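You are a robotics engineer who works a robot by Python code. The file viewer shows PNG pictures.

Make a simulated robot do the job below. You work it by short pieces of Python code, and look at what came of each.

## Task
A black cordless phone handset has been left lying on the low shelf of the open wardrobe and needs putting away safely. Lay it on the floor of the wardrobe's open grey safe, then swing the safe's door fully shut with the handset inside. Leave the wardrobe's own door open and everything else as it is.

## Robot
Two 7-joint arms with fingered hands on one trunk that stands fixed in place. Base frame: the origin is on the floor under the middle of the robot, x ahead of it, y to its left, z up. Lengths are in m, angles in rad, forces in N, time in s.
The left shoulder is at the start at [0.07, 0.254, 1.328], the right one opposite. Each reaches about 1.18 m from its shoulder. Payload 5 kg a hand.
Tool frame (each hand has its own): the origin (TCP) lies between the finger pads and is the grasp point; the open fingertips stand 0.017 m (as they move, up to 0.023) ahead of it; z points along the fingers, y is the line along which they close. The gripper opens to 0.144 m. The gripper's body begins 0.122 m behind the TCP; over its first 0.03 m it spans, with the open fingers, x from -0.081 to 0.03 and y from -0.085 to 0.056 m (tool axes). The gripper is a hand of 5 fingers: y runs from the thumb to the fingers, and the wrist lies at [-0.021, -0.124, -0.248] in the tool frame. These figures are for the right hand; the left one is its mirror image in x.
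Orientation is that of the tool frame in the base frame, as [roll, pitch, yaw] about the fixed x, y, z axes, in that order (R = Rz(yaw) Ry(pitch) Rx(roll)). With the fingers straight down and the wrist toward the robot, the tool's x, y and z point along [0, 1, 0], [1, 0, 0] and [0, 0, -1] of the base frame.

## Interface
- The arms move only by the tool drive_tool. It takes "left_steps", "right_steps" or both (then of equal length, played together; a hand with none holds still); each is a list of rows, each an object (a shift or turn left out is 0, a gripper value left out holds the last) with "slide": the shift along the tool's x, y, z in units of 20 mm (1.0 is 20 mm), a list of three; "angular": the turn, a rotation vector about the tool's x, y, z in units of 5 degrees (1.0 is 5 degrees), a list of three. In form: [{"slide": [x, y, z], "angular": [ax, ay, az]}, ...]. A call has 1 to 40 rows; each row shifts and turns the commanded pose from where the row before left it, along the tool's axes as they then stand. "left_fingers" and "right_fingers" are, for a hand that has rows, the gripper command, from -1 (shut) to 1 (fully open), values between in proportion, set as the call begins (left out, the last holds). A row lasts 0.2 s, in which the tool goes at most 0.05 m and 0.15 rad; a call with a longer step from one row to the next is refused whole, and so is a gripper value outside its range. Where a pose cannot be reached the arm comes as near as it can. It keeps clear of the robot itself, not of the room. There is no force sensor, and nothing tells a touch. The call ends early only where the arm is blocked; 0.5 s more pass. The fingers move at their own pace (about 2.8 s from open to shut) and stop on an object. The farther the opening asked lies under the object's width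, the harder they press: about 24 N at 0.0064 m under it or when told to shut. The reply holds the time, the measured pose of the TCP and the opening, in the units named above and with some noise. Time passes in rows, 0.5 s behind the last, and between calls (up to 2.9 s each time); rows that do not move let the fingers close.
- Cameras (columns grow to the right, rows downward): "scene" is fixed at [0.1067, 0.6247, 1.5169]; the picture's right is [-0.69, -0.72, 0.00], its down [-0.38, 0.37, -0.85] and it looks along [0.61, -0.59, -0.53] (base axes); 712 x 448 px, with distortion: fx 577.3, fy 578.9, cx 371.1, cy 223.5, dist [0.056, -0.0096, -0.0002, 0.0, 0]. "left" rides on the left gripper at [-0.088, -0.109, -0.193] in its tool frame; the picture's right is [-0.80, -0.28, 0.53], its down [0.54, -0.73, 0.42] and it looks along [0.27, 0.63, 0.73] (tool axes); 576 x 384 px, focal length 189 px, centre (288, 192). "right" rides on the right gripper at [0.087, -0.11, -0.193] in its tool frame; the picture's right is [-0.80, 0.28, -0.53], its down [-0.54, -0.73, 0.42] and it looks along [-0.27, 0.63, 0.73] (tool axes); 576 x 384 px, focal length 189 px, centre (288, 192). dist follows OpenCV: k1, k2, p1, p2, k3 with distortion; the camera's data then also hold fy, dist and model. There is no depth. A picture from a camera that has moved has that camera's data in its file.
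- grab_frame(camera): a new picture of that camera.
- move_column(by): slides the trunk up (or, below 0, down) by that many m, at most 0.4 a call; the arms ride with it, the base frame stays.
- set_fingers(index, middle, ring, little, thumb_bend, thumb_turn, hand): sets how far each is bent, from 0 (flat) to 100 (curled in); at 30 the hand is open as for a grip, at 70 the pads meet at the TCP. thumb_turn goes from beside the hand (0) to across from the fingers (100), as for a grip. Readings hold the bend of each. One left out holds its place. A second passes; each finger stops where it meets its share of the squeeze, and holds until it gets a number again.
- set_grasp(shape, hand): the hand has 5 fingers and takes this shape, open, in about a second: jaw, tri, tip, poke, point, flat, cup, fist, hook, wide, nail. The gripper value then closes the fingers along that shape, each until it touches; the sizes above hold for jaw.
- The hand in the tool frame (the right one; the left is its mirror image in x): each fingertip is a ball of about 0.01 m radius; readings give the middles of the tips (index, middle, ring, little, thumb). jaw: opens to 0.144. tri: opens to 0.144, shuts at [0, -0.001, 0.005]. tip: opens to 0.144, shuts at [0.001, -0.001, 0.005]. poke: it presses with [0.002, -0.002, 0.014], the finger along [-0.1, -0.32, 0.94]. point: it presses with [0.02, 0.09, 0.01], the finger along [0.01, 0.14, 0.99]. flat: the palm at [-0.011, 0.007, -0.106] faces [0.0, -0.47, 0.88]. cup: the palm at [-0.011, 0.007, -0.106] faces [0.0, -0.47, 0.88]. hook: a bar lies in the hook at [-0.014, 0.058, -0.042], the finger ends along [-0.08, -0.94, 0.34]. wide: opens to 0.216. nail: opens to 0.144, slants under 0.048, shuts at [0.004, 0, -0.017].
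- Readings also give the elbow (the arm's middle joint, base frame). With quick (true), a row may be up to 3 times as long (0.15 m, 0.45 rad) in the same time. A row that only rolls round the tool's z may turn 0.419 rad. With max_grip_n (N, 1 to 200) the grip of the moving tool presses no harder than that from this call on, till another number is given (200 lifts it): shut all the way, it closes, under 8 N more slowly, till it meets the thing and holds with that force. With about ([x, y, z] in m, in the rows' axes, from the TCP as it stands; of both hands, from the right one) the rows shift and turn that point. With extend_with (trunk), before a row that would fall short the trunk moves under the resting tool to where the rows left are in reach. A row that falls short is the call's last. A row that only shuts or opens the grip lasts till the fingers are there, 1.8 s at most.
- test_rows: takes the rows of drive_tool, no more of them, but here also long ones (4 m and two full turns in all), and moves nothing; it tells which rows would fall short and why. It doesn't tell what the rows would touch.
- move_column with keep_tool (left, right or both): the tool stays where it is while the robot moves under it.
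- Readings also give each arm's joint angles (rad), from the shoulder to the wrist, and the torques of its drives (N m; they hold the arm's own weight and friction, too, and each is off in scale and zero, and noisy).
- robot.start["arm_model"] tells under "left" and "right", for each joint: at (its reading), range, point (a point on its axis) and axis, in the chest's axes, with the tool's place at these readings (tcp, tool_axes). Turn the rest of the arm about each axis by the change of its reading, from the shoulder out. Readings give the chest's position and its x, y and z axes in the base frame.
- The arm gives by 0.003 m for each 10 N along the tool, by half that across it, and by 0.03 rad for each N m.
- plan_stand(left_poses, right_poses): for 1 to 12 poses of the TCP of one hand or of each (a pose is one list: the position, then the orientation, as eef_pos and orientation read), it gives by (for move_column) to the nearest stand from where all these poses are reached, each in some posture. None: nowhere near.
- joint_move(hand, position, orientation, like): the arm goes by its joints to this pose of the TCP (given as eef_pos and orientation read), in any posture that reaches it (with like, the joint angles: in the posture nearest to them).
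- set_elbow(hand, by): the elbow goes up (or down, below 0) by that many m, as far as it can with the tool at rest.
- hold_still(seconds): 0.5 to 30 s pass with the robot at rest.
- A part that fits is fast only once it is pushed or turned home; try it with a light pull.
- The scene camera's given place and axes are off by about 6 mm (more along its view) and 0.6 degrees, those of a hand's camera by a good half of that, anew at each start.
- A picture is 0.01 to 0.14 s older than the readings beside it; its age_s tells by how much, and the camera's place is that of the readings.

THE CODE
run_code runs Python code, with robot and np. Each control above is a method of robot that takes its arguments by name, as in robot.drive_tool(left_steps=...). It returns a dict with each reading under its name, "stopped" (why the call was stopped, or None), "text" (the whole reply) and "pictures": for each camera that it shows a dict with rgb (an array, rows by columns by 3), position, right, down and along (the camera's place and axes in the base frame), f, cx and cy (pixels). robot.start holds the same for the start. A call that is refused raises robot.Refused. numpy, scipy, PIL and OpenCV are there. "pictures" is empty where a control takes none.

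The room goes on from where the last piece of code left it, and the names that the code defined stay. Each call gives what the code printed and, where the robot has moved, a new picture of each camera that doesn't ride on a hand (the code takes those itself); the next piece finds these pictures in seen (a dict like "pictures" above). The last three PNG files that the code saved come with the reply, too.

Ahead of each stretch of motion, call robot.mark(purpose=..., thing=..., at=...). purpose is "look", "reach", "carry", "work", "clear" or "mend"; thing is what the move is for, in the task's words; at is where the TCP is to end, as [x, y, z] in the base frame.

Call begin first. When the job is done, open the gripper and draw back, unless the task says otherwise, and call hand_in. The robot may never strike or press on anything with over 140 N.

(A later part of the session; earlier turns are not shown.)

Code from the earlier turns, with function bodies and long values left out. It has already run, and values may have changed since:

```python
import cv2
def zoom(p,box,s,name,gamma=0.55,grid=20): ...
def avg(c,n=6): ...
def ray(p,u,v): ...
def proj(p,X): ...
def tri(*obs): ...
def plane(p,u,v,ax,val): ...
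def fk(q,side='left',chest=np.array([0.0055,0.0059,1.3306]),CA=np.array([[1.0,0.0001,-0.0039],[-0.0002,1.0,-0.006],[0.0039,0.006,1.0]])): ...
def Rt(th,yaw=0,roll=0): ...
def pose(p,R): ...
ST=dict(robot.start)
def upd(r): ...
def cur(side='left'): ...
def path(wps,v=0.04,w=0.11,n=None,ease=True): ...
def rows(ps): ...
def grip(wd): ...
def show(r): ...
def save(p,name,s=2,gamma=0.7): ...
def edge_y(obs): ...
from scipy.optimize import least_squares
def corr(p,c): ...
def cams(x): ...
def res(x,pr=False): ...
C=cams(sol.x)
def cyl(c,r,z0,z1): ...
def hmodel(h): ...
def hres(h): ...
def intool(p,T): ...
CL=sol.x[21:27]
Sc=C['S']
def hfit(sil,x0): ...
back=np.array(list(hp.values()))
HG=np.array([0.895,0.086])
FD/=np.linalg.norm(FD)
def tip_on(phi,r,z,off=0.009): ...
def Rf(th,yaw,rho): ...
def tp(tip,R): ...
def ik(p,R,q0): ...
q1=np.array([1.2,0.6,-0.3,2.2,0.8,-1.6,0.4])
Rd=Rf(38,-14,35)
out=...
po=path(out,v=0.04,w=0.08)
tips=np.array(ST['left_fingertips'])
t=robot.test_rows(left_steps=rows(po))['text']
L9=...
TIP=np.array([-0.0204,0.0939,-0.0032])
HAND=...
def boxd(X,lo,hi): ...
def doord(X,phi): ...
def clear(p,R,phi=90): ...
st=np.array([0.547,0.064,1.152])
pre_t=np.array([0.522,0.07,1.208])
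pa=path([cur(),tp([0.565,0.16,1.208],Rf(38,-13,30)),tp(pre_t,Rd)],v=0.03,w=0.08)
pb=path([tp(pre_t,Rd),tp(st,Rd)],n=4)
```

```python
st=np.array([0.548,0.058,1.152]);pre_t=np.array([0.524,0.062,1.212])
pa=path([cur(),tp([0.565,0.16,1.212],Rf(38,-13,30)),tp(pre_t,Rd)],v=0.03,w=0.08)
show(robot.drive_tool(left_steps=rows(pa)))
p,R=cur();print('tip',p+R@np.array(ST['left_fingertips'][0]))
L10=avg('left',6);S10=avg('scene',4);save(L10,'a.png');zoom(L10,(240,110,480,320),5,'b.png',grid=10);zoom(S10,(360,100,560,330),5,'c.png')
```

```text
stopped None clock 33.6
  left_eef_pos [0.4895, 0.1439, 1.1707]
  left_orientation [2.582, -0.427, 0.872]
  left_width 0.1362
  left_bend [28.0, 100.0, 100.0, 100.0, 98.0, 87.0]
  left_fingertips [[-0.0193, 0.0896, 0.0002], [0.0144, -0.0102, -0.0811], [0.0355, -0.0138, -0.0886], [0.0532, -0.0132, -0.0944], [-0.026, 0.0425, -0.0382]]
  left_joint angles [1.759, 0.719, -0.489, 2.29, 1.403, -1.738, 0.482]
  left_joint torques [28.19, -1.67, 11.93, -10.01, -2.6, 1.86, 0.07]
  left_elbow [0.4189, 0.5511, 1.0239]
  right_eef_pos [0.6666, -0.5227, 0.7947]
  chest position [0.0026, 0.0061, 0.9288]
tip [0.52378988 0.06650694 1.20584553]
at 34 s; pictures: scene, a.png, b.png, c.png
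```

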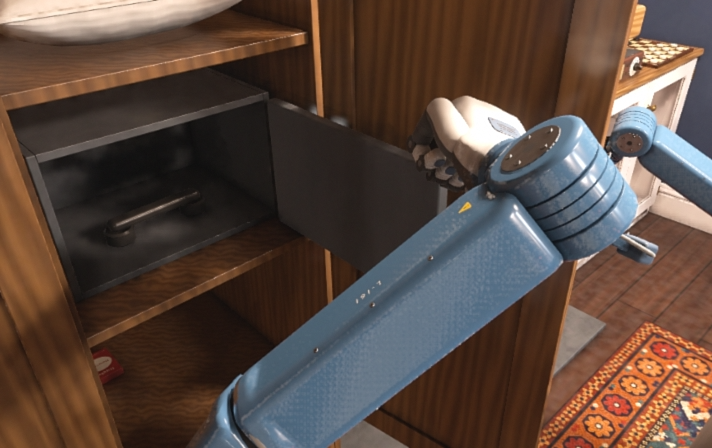

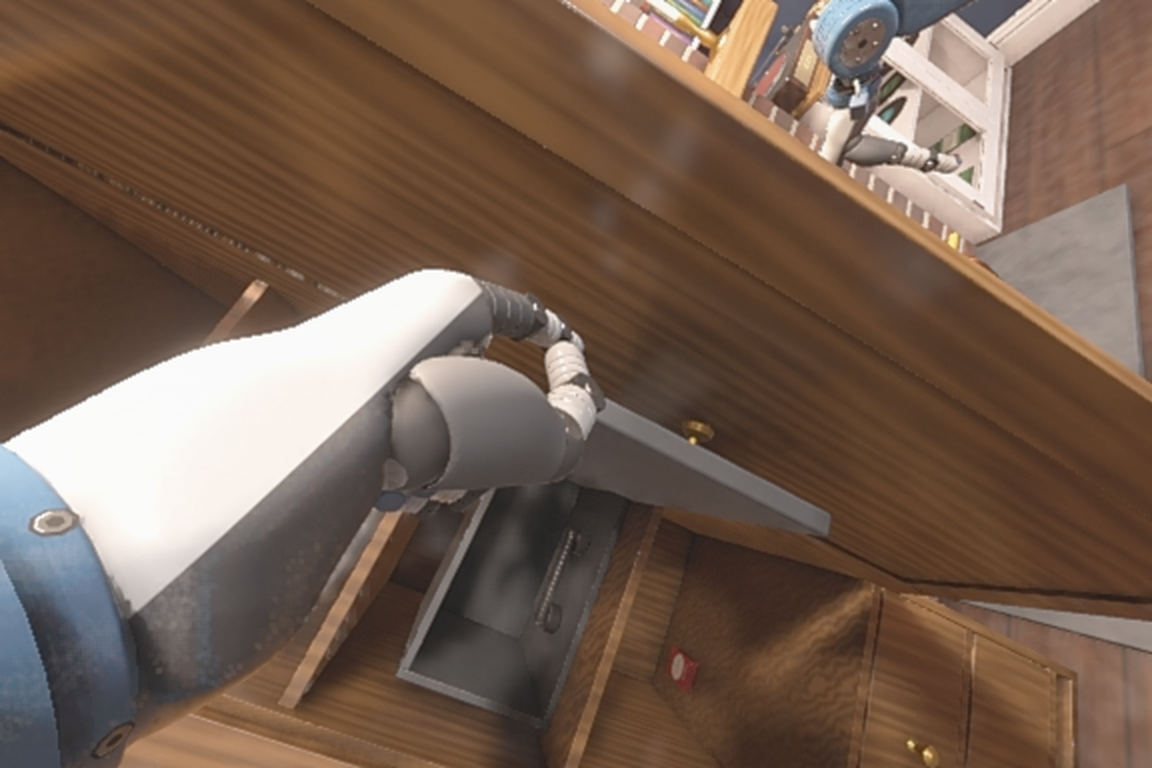

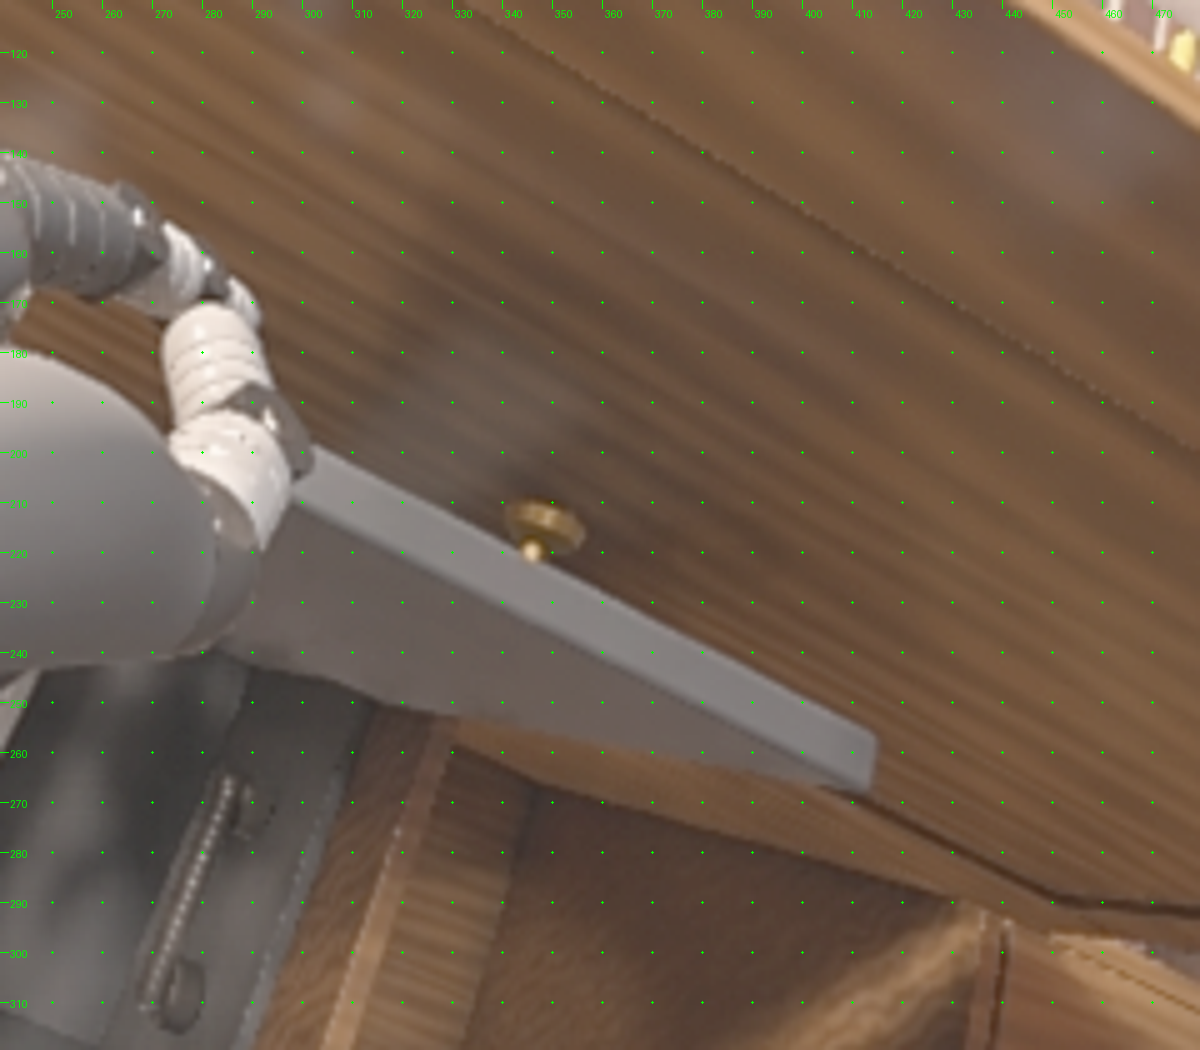

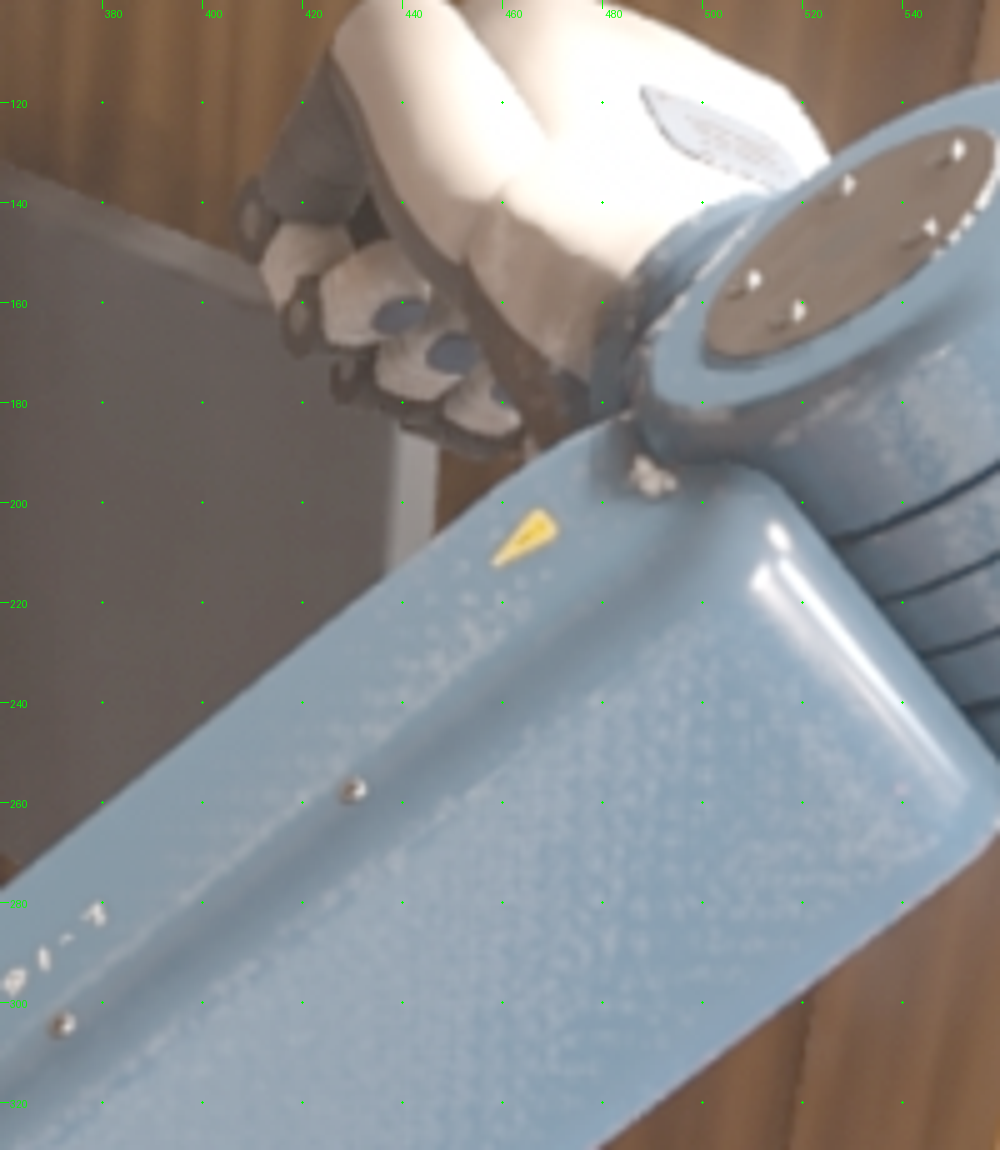

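```python
TIP=np.array([-0.0193,0.0896,0.0002])
HAND.update({'tip':(TIP,.011),'dip':(np.array([-0.018,0.086,-0.025]),.011),'pip':(np.array([-0.016,0.078,-0.052]),.012),'thumb':(np.array([-0.026,0.0425,-0.038]),.012),'thumb2':(np.array([-0.027,0.008,-0.036]),.015),'thumb3':(np.array([-0.025,-0.03,-0.055]),.02)})
st=np.array([0.549,0.06,1.152])
def arc(ph):
    r=np.interp(ph,[0,35,65,90],[0.295,0.325,0.347,0.347])
    th=np.interp(ph,[0,35,80],[50,45,38]);yaw=np.interp(ph,[0,35,80],[14,2,-14]);rho=np.interp(ph,[0,35,75],[10,20,35])
    return tp(tip_on(ph,r,1.155),Rf(th,yaw,rho))
pb=path([cur(),tp([0.54,0.059,1.172],Rd),tp(st,Rd)],n=4)
phs=[91.5,89,86,82.5,78.5,74.5,70.5,66.5,62.5,58.5,54.5,50.5,46.5,42.5,39,36.5,35]
pc=[pb[-1]]+[arc(ph) for ph in phs]
for p,R in pb: print((p+R@TIP).round(3),clear(p,R))
for ph,(p,R) in zip(phs,pc[1:]): print(ph,(p+R@TIP).round(3),clear(p,R,min(ph,90)))
for ph in (25,15,5,0): p,R=arc(ph);print(ph,(p+R@TIP).round(3),clear(p,R,ph))
print(robot.test_rows(left_steps=rows(pb+pc[1:]+[arc(ph) for ph in (25,15,5,0)]))['text'])
```

```text
[0.524 0.067 1.206] {'door': ('tip', 0.016), 'rest': ('thumb', 0.04), 'env': ('tip', 0.032)}
[0.528 0.063 1.197] {'door': ('tip', 0.014), 'rest': ('thumb', 0.033), 'env': ('tip', 0.028)}
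[0.536 0.059 1.18 ] {'door': ('dip', 0.013), 'rest': ('thumb', 0.023), 'env': ('tip', 0.023)}
[0.545 0.059 1.161] {'door': ('pip', 0.008), 'rest': ('thumb', 0.014), 'env': ('tip', 0.021)}
[0.549 0.06  1.152] {'door': ('pip', 0.002), 'rest': ('thumb', 0.01), 'env': ('tip', 0.022)}
91.5 [0.548 0.068 1.155] {'door': ('pip', -0.003), 'rest': ('thumb', 0.011), 'env': ('tip', 0.03)}
89 [0.548 0.083 1.155] {'door': ('dip', -0.006), 'rest': ('thumb', 0.012), 'env': ('tip', 0.045)}
86 [0.548 0.101 1.155] {'door': ('dip', -0.005), 'rest': ('thumb', 0.013), 'env': ('tip', 0.063)}
82.5 [0.55  0.122 1.155] {'door': ('dip', -0.004), 'rest': ('thumb', 0.015), 'env': ('tip', 0.084)}
78.5 [0.553 0.146 1.155] {'door': ('dip', -0.003), 'rest': ('thumb', 0.016), 'env': ('tip', 0.107)}
74.5 [0.558 0.17  1.155] {'door': ('dip', -0.001), 'rest': ('thumb', 0.018), 'env': ('tip', 0.13)}
70.5 [0.565 0.193 1.155] {'door': ('tip', -0.001), 'rest': ('thumb', 0.02), 'env': ('tip', 0.152)}
66.5 [0.573 0.216 1.155] {'door': ('tip', -0.001), 'rest': ('thumb', 0.021), 'env': ('tip', 0.174)}
62.5 [0.585 0.237 1.155] {'door': ('tip', -0.001), 'rest': ('thumb', 0.022), 'env': ('tip', 0.193)}
58.5 [0.598 0.257 1.155] {'door': ('tip', -0.001), 'rest': ('thumb', 0.022), 'env': ('tip', 0.211)}
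54.5 [0.614 0.276 1.155] {'door': ('tip', -0.001), 'rest': ('thumb', 0.024), 'env': ('tip', 0.227)}
50.5 [0.63  0.293 1.155] {'door': ('tip', -0.001), 'rest': ('thumb', 0.027), 'env': ('tip', 0.222)}
46.5 [0.647 0.309 1.155] {'door': ('tip', -0.001), 'rest': ('thumb', 0.031), 'env': ('tip', 0.208)}
42.5 [0.665 0.324 1.155] {'door': ('tip', -0.001), 'rest': ('thumb', 0.035), 'env': ('tip', 0.194)}
39 [0.682 0.335 1.155] {'door': ('tip', -0.001), 'rest': ('thumb', 0.04), 'env': ('tip', 0.177)}
36.5 [0.694 0.343 1.155] {'door': ('tip', -0.001), 'rest': ('mid', 0.042), 'env': ('tip', 0.164)}
35 [0.701 0.347 1.155] {'door': ('tip', -0.001), 'rest': ('mid', 0.043), 'env': ('tip', 0.156)}
25 [0.753 0.369 1.155] {'door': ('tip', -0.001), 'rest': ('thumb', 0.053), 'env': ('tip', 0.112)}
15 [0.807 0.381 1.155] {'door': ('tip', -0.001), 'rest': ('thumb', 0.057), 'env': ('lit', 0.079)}
5 [0.86  0.383 1.155] {'door': ('tip', -0.001), 'rest': ('thumb', 0.058), 'env': ('lit', 0.04)}
0 [0.886 0.381 1.155] {'door': ('tip', -0.001), 'rest': ('thumb', 0.056), 'env': ('lit', 0.031)}
every row is in reach
left fingertips at the last pose, as now bent (base frame): [[0.887, 0.379, 1.158], [0.758, 0.396, 1.139], [0.746, 0.415, 1.144], [0.739, 0.431, 1.15], [0.83, 0.365, 1.146]]
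at 34 s; pictures: scene
```

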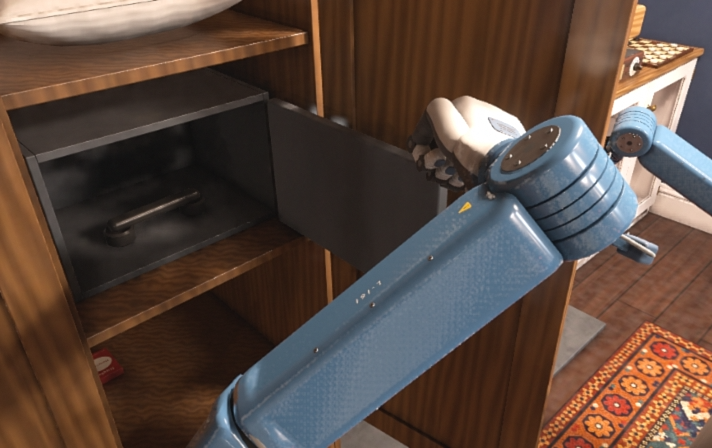

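```python
robot.mark(purpose='work',thing="safe's door",at=[float(x) for x in arc(0)[0]])
show(robot.drive_tool(left_steps=rows(pb+pc[1:])))
p,R=cur();print('tip',p+R@np.array(ST['left_fingertips'][0]))
L11=avg('left',4);S11=avg('scene',4);save(L11,'a.png');save(S11,'b.png')
```

```text
stopped None clock 38.4
  left_eef_pos [0.6446, 0.3927, 1.1023]
  left_orientation [2.375, -0.276, 1.385]
  left_width 0.1362
  left_bend [28.0, 100.0, 100.0, 100.0, 98.0, 87.0]
  left_fingertips [[-0.0203, 0.0892, -0.0005], [0.0144, -0.0102, -0.0811], [0.0355, -0.0138, -0.0886], [0.0532, -0.0132, -0.0944], [-0.026, 0.0425, -0.0382]]
  left_joint angles [1.094, 1.148, -0.176, 2.257, 1.037, -1.37, 0.367]
  left_joint torques [26.32, 9.68, 15.44, -4.36, -1.93, 2.5, 0.04]
  left_elbow [0.2622, 0.6785, 0.8669]
  right_eef_pos [0.6665, -0.5227, 0.7949]
  chest position [0.0028, 0.0064, 0.9284]
tip [0.7006611  0.34503165 1.15664944]
at 38 s; pictures: scene, a.png, b.png
```

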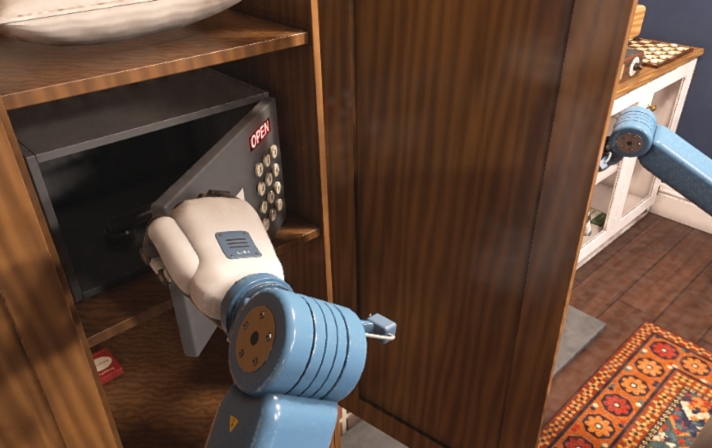

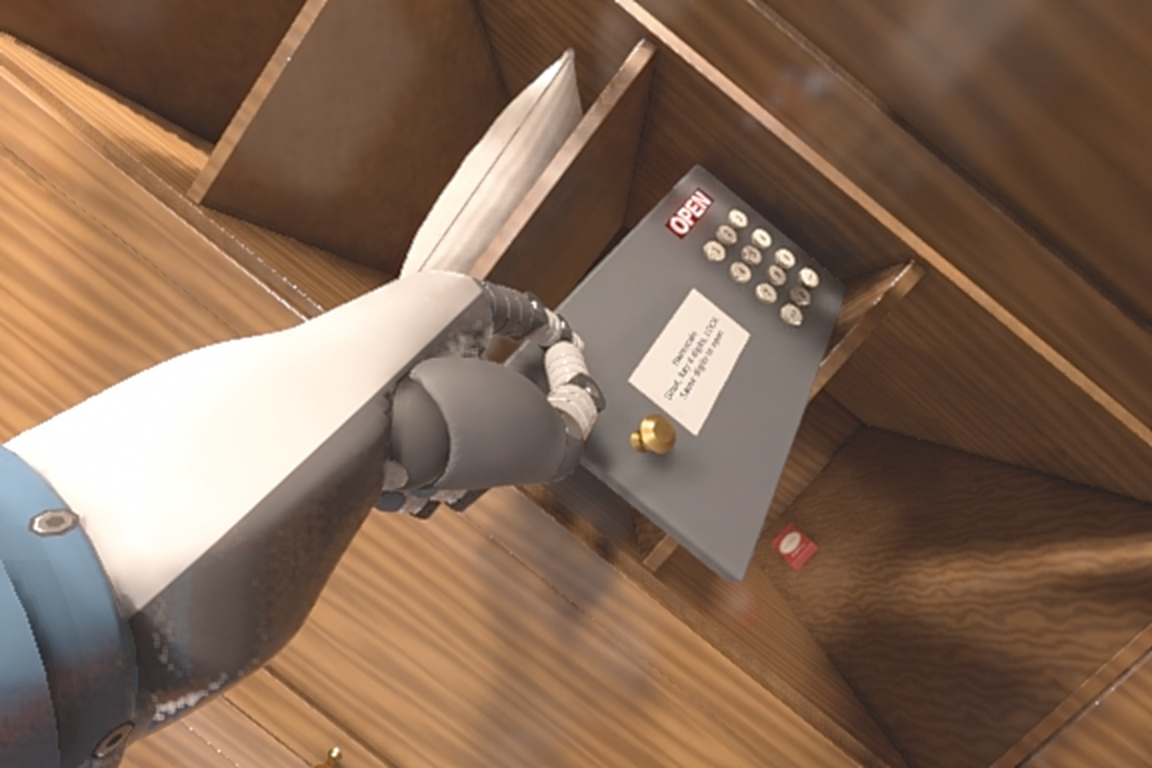

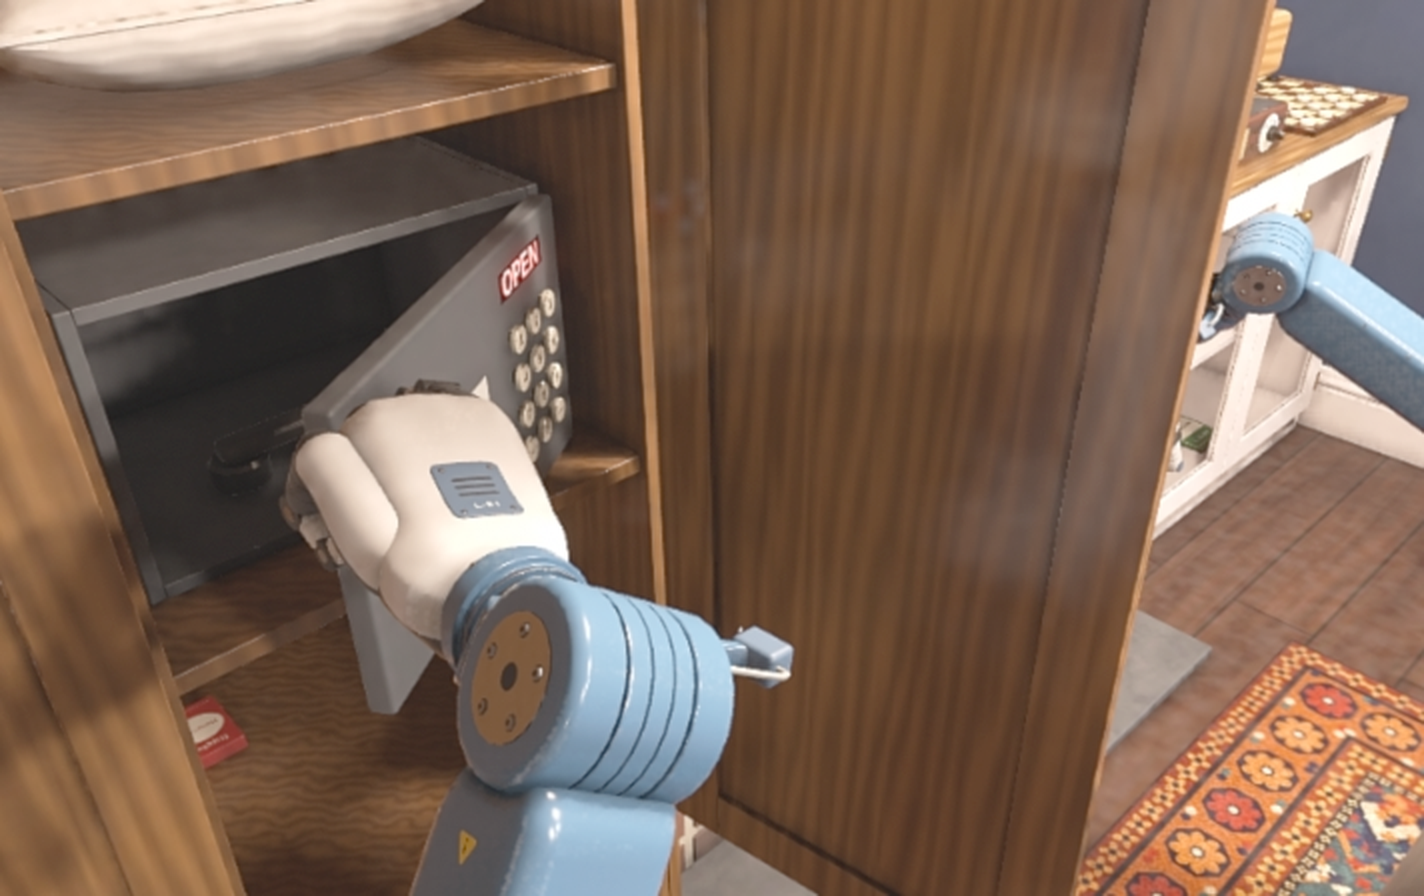

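```python
print('door free bottom outer',tri((Sc,197,356),(corr(L11,CL),370.5,290.5)))
pe=[cur()]+[arc(ph) for ph in (33.5,30.5,26.5,22.5,18.5,14.5,11,8,5.5,3.5,2,0.9,0.1,-0.4)]
show(robot.drive_tool(left_steps=rows(pe)))
p,R=cur();print('tip',p+R@np.array(ST['left_fingertips'][0]),'aim',pe[-1][0]+pe[-1][1]@TIP,pe[-1][0])
L12=avg('left',4);S12=avg('scene',4);save(L12,'a.png');zoom(S12,(0,60,360,350),4,'b.png')
```

```text
door free bottom outer (array([0.6766, 0.3968, 0.9584]), [0.0013, 0.0013])
stopped None clock 41.7
  left_eef_pos [0.8233, 0.4004, 1.0935]
  left_orientation [2.26, -0.144, 1.724]
  left_width 0.1362
  left_bend [30.0, 100.0, 100.0, 100.0, 98.0, 87.0]
  left_fingertips [[-0.0186, 0.0845, 0.0009], [0.0144, -0.0102, -0.0811], [0.0355, -0.0138, -0.0886], [0.0532, -0.0132, -0.0944], [-0.026, 0.0425, -0.0382]]
  left_joint angles [1.175, 0.84, -0.445, 2.002, 0.4, -1.365, 0.531]
  left_joint torques [35.66, 6.12, 15.65, -0.33, -2.1, 2.34, 0.06]
  left_elbow [0.3784, 0.5914, 0.8296]
  right_eef_pos [0.6662, -0.5227, 0.7951]
  chest position [0.0025, 0.0061, 0.9283]
tip [0.88131719 0.38134693 1.15480258] aim [0.88805969 0.38105564 1.155     ] [0.82622949 0.40110174 1.09037903]
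at 42 s; pictures: scene, a.png, b.png
```

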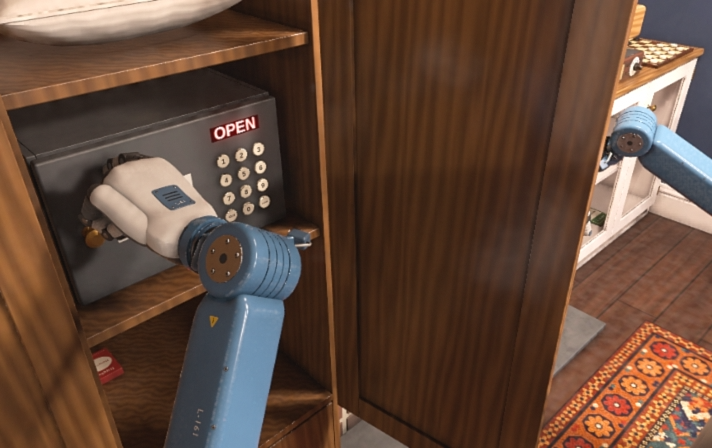

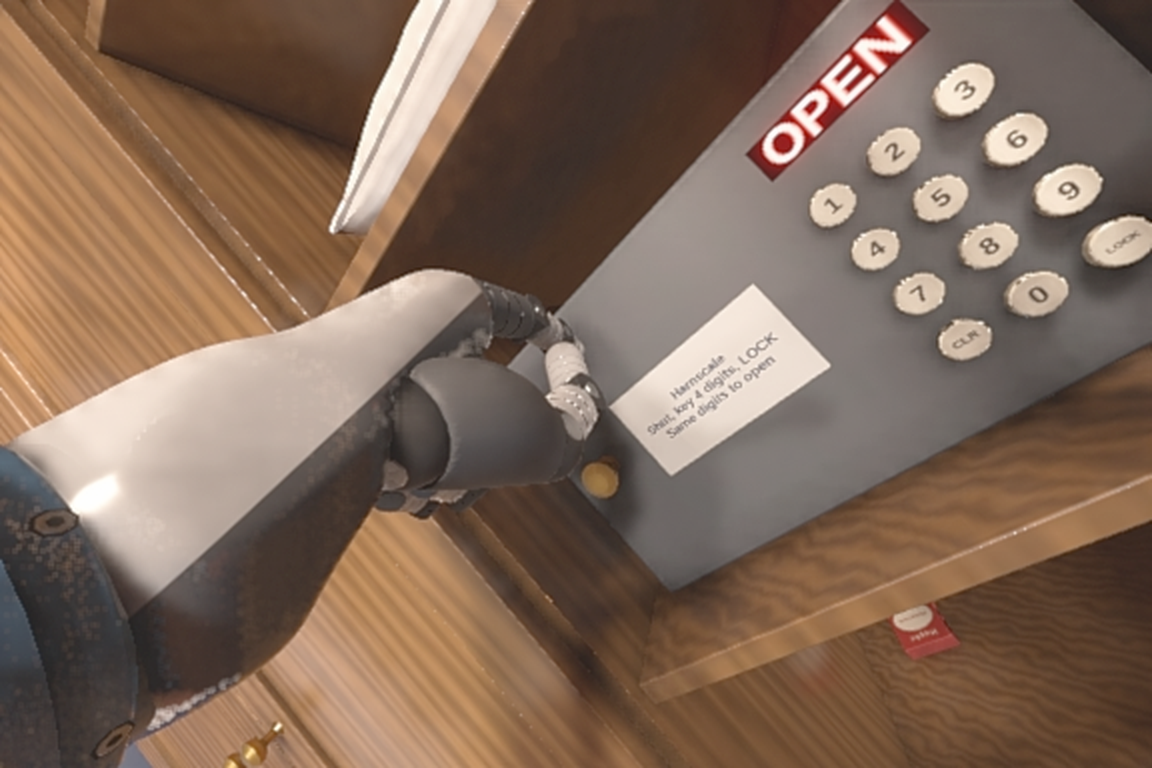

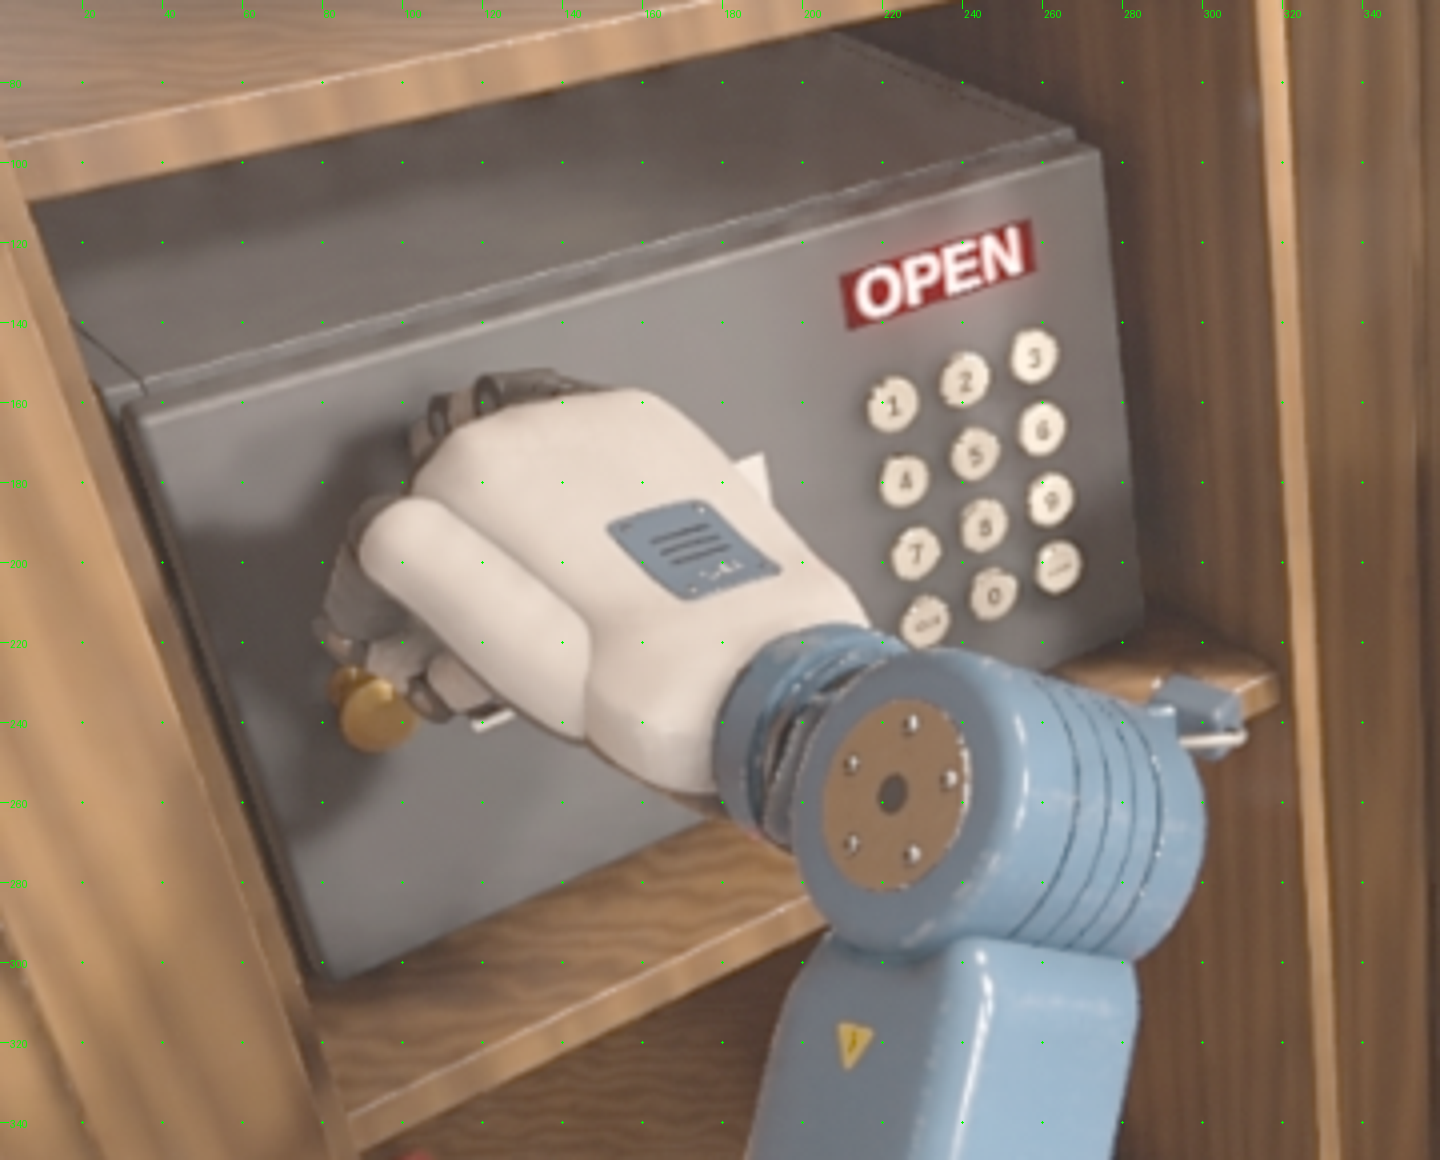

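```python
def door_angle(S):
    g=S['rgb'].astype(float).mean(2)
    return g
zoom(S12,(10,135,110,200),12,'a.png',grid=10);zoom(S12,(200,80,300,135),12,'b.png',grid=10)
a=plane(Sc,35.5,165.5,2,1.188);b=plane(Sc,274.5,97,2,1.188);print(a,b,np.degrees(np.arctan2(b[0]-a[0],a[1]-b[1])))
a=plane(Sc,25.5,157,2,1.1913);b=plane(Sc,268,91.5,2,1.1913);print(a,b,np.degrees(np.arctan2(b[0]-a[0],a[1]-b[1])))
Lc=corr(L12,CL)
print(tri((Sc,83,305),(Lc,336.5,295)),'key3',tri((Sc,258,148.5),(Lc,482,44.5)),'key1',tri((Sc,222.7,160.5),(Lc,416,102)),'label',tri((Sc,190,173),(Lc,376.5,141.5)),tri((Sc,118,242),(Lc,335.5,237.5)))
```

```text
[0.8899 0.4619 1.188 ] [0.8931 0.0884 1.188 ] 0.4908755248394928
[0.9171 0.4639 1.1913] [0.9152 0.0854 1.1913] -0.2876118010591886
(array([0.8966, 0.4607, 0.9545]), [0.0004, 0.0004]) key3 (array([0.8901, 0.1341, 1.1097]), [0.0003, 0.0003]) key1 (array([0.8891, 0.2036, 1.1102]), [0.0008, 0.0008]) label (array([0.8942, 0.2599, 1.1053]), [0.0007, 0.0007]) (array([0.8936, 0.3907, 1.0354]), [0.0011, 0.0011])
at 42 s; pictures: a.png, b.png
```

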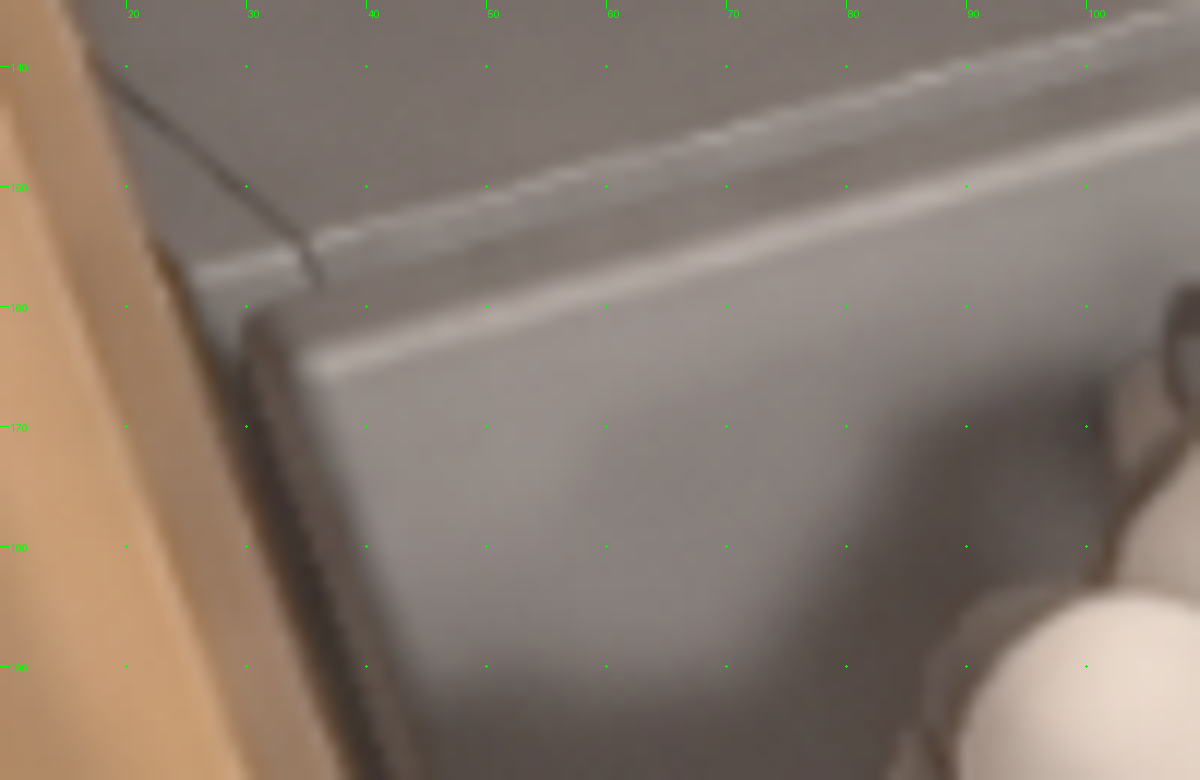

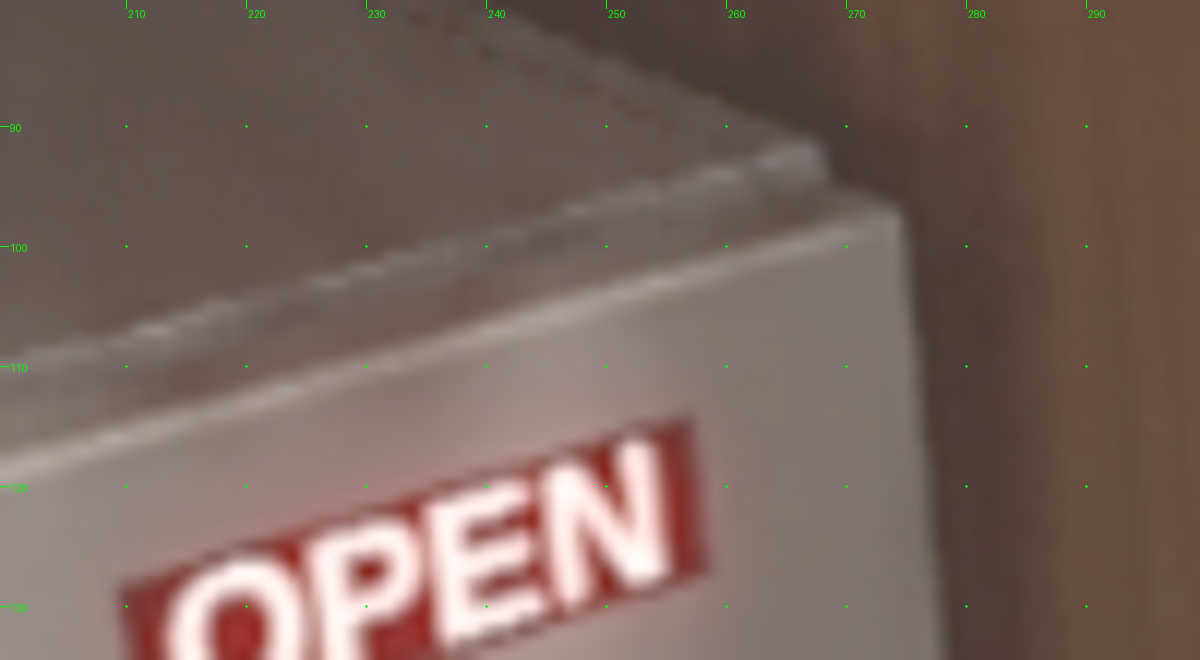

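```python
def ridge(S,p0,p1,us,z):
    g=cv2.GaussianBlur(S['rgb'].astype(float).mean(2),(0,0),0.6);P=[]
    for u in us:
        v=p0[1]+(u-p0[0])*(p1[1]-p0[1])/(p1[0]-p0[0]);i=int(round(v))
        col=g[i-2:i+3,u];j=i-2+int(np.argmax(col));a,b,c=g[j-1:j+2,u]
        den=a-2*b+c
        if den<-1e-6 and b>=max(a,c): P.append(plane(Sc,u,j+0.5*(a-c)/den,2,z))
    P=np.array(P);s=least_squares(lambda k:(P[:,0]-k[0]-k[1]*(P[:,1]-0.09))*1000,[0.9,0],loss='soft_l1',f_scale=0.5)
    return 'x at hinge %.4f, angle %.2f deg, n %d, rms %.2f mm'%(s.x[0],-np.degrees(s.x[1]),len(P),np.std(s.fun))
print('door',ridge(S12,(40,164.2),(270,98.5),range(42,268),1.187))
print('safe',ridge(S12,(28,156.8),(266,92.3),range(40,264),1.1913))
```

```text
door x at hinge 0.8927, angle -0.02 deg, n 226, rms 0.32 mm
safe x at hinge 0.9136, angle -0.08 deg, n 224, rms 0.80 mm
at 42 s; pictures: none, as the robot has not moved
```

```python
p,R=cur();end=np.array([0.62,0.37,1.03])
pr=path([cur(),(p+[-0.04,-0.004,0],R),(end,Rf(46,6,5))],v=0.035)
t=robot.test_rows(left_steps=rows(pr))['text'];print(t)
if t.startswith('every row is in reach'):
    robot.mark(purpose='clear',thing="safe's door",at=[float(x) for x in end])
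    upd(robot.drive_tool(left_steps=rows(pr)))
    show(robot.set_grasp(shape='jaw',hand='left'))
    L13=avg('left',4);S13=avg('scene',4);save(L13,'a.png');save(S13,'b.png')
    print('door',ridge(S13,(40,164.2),(270,98.5),range(42,268),1.187))
```

```text
every row is in reach
left fingertips at the last pose, as now bent (base frame): [[0.685, 0.35, 1.088], [0.558, 0.377, 1.082], [0.549, 0.397, 1.086], [0.543, 0.414, 1.091], [0.628, 0.34, 1.086]]
stopped None clock 44.9
  left_eef_pos [0.622, 0.3718, 1.0292]
  left_orientation [2.355, -0.072, 1.624]
  left_width 0.1333
  left_bend [30.0, 36.0, 37.0, 41.0, 33.0, 96.0]
  left_fingertips [[-0.0082, 0.0819, 0.0056], [0.015, 0.0702, 0.0062], [0.0381, 0.0696, 0.0028], [0.0628, 0.0654, -0.0203], [-0.0013, -0.0785, 0.0042]]
  left_joint angles [0.895, 1.07, -0.117, 2.482, 0.719, -1.576, 0.747]
  left_joint torques [25.29, 13.67, 15.3, -3.76, -2.67, 2.13, 0.01]
  left_elbow [0.2697, 0.6642, 0.8173]
  right_eef_pos [0.6667, -0.5226, 0.7948]
  chest position [0.0012, 0.0064, 0.9335]
door x at hinge 0.8927, angle 0.00 deg, n 226, rms 0.32 mm
at 45 s; pictures: scene, a.png, b.png
```

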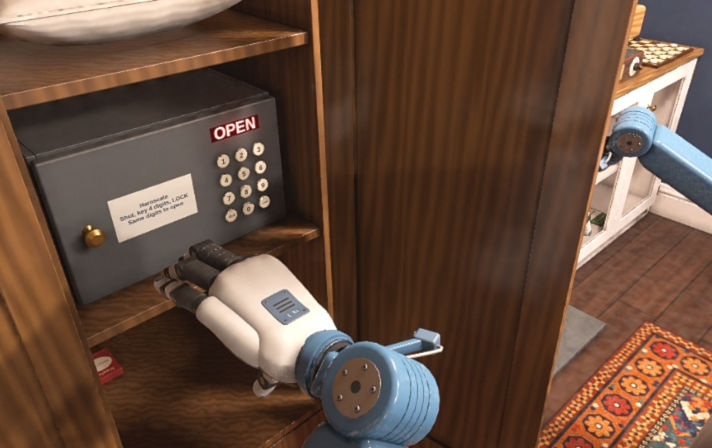

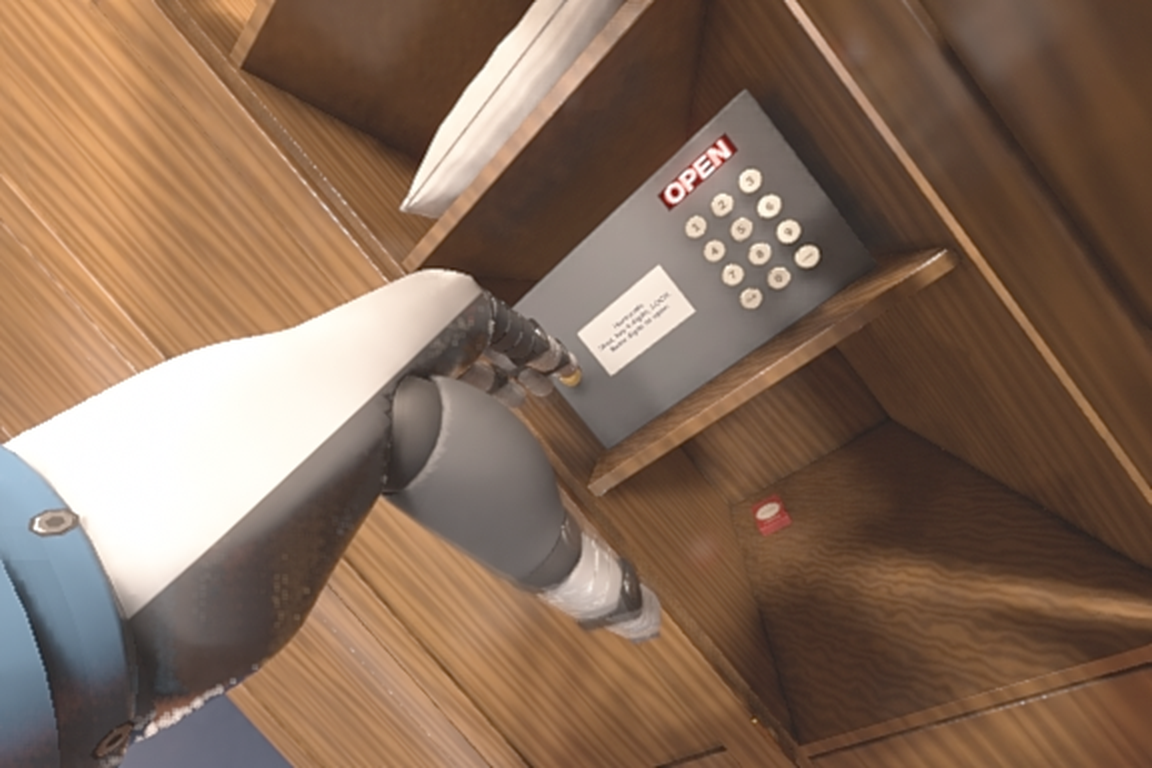

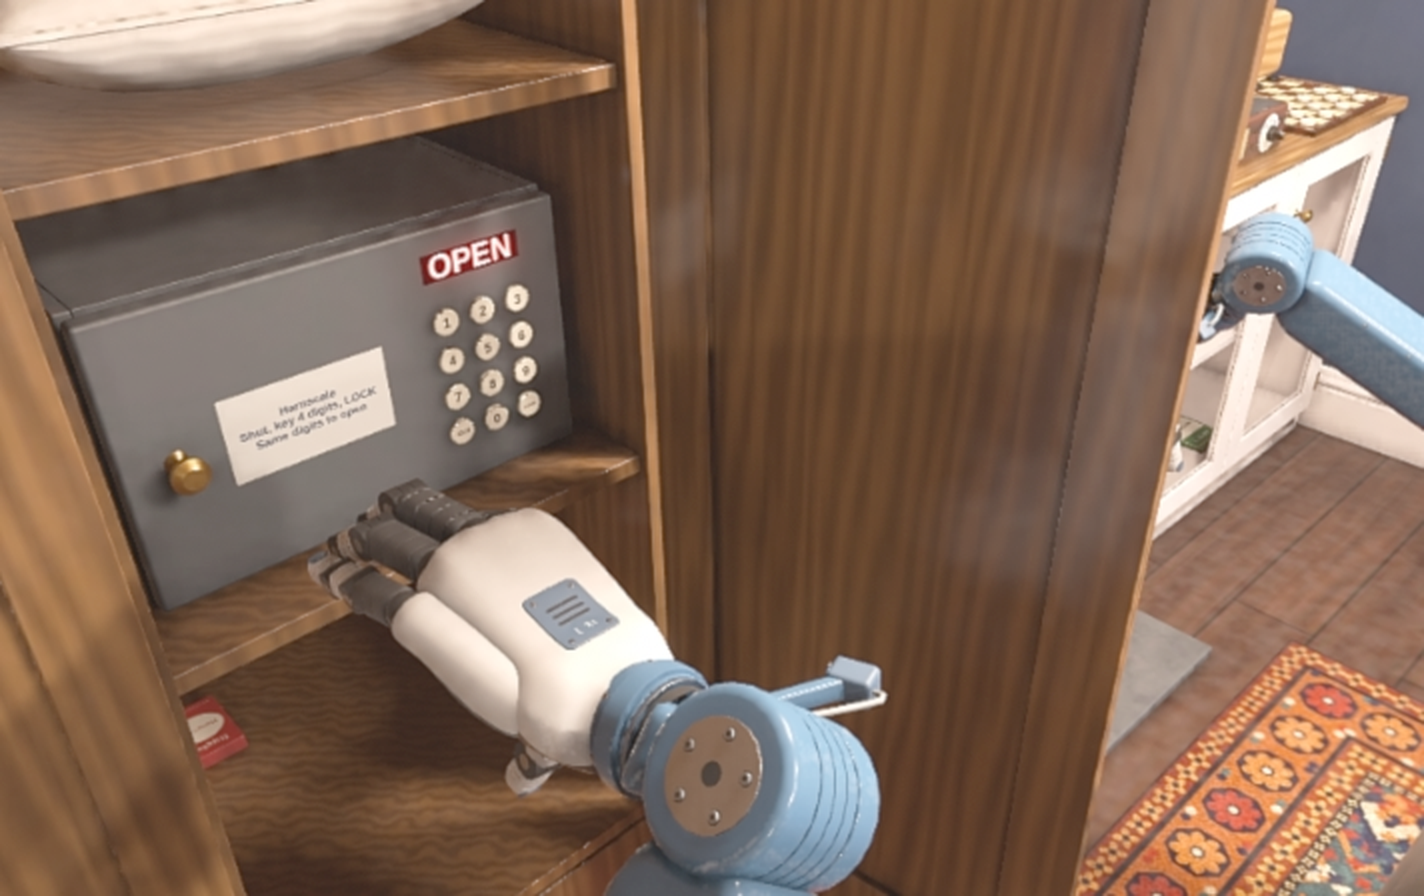

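Request:
hand_in()

```text
Handed in.
```

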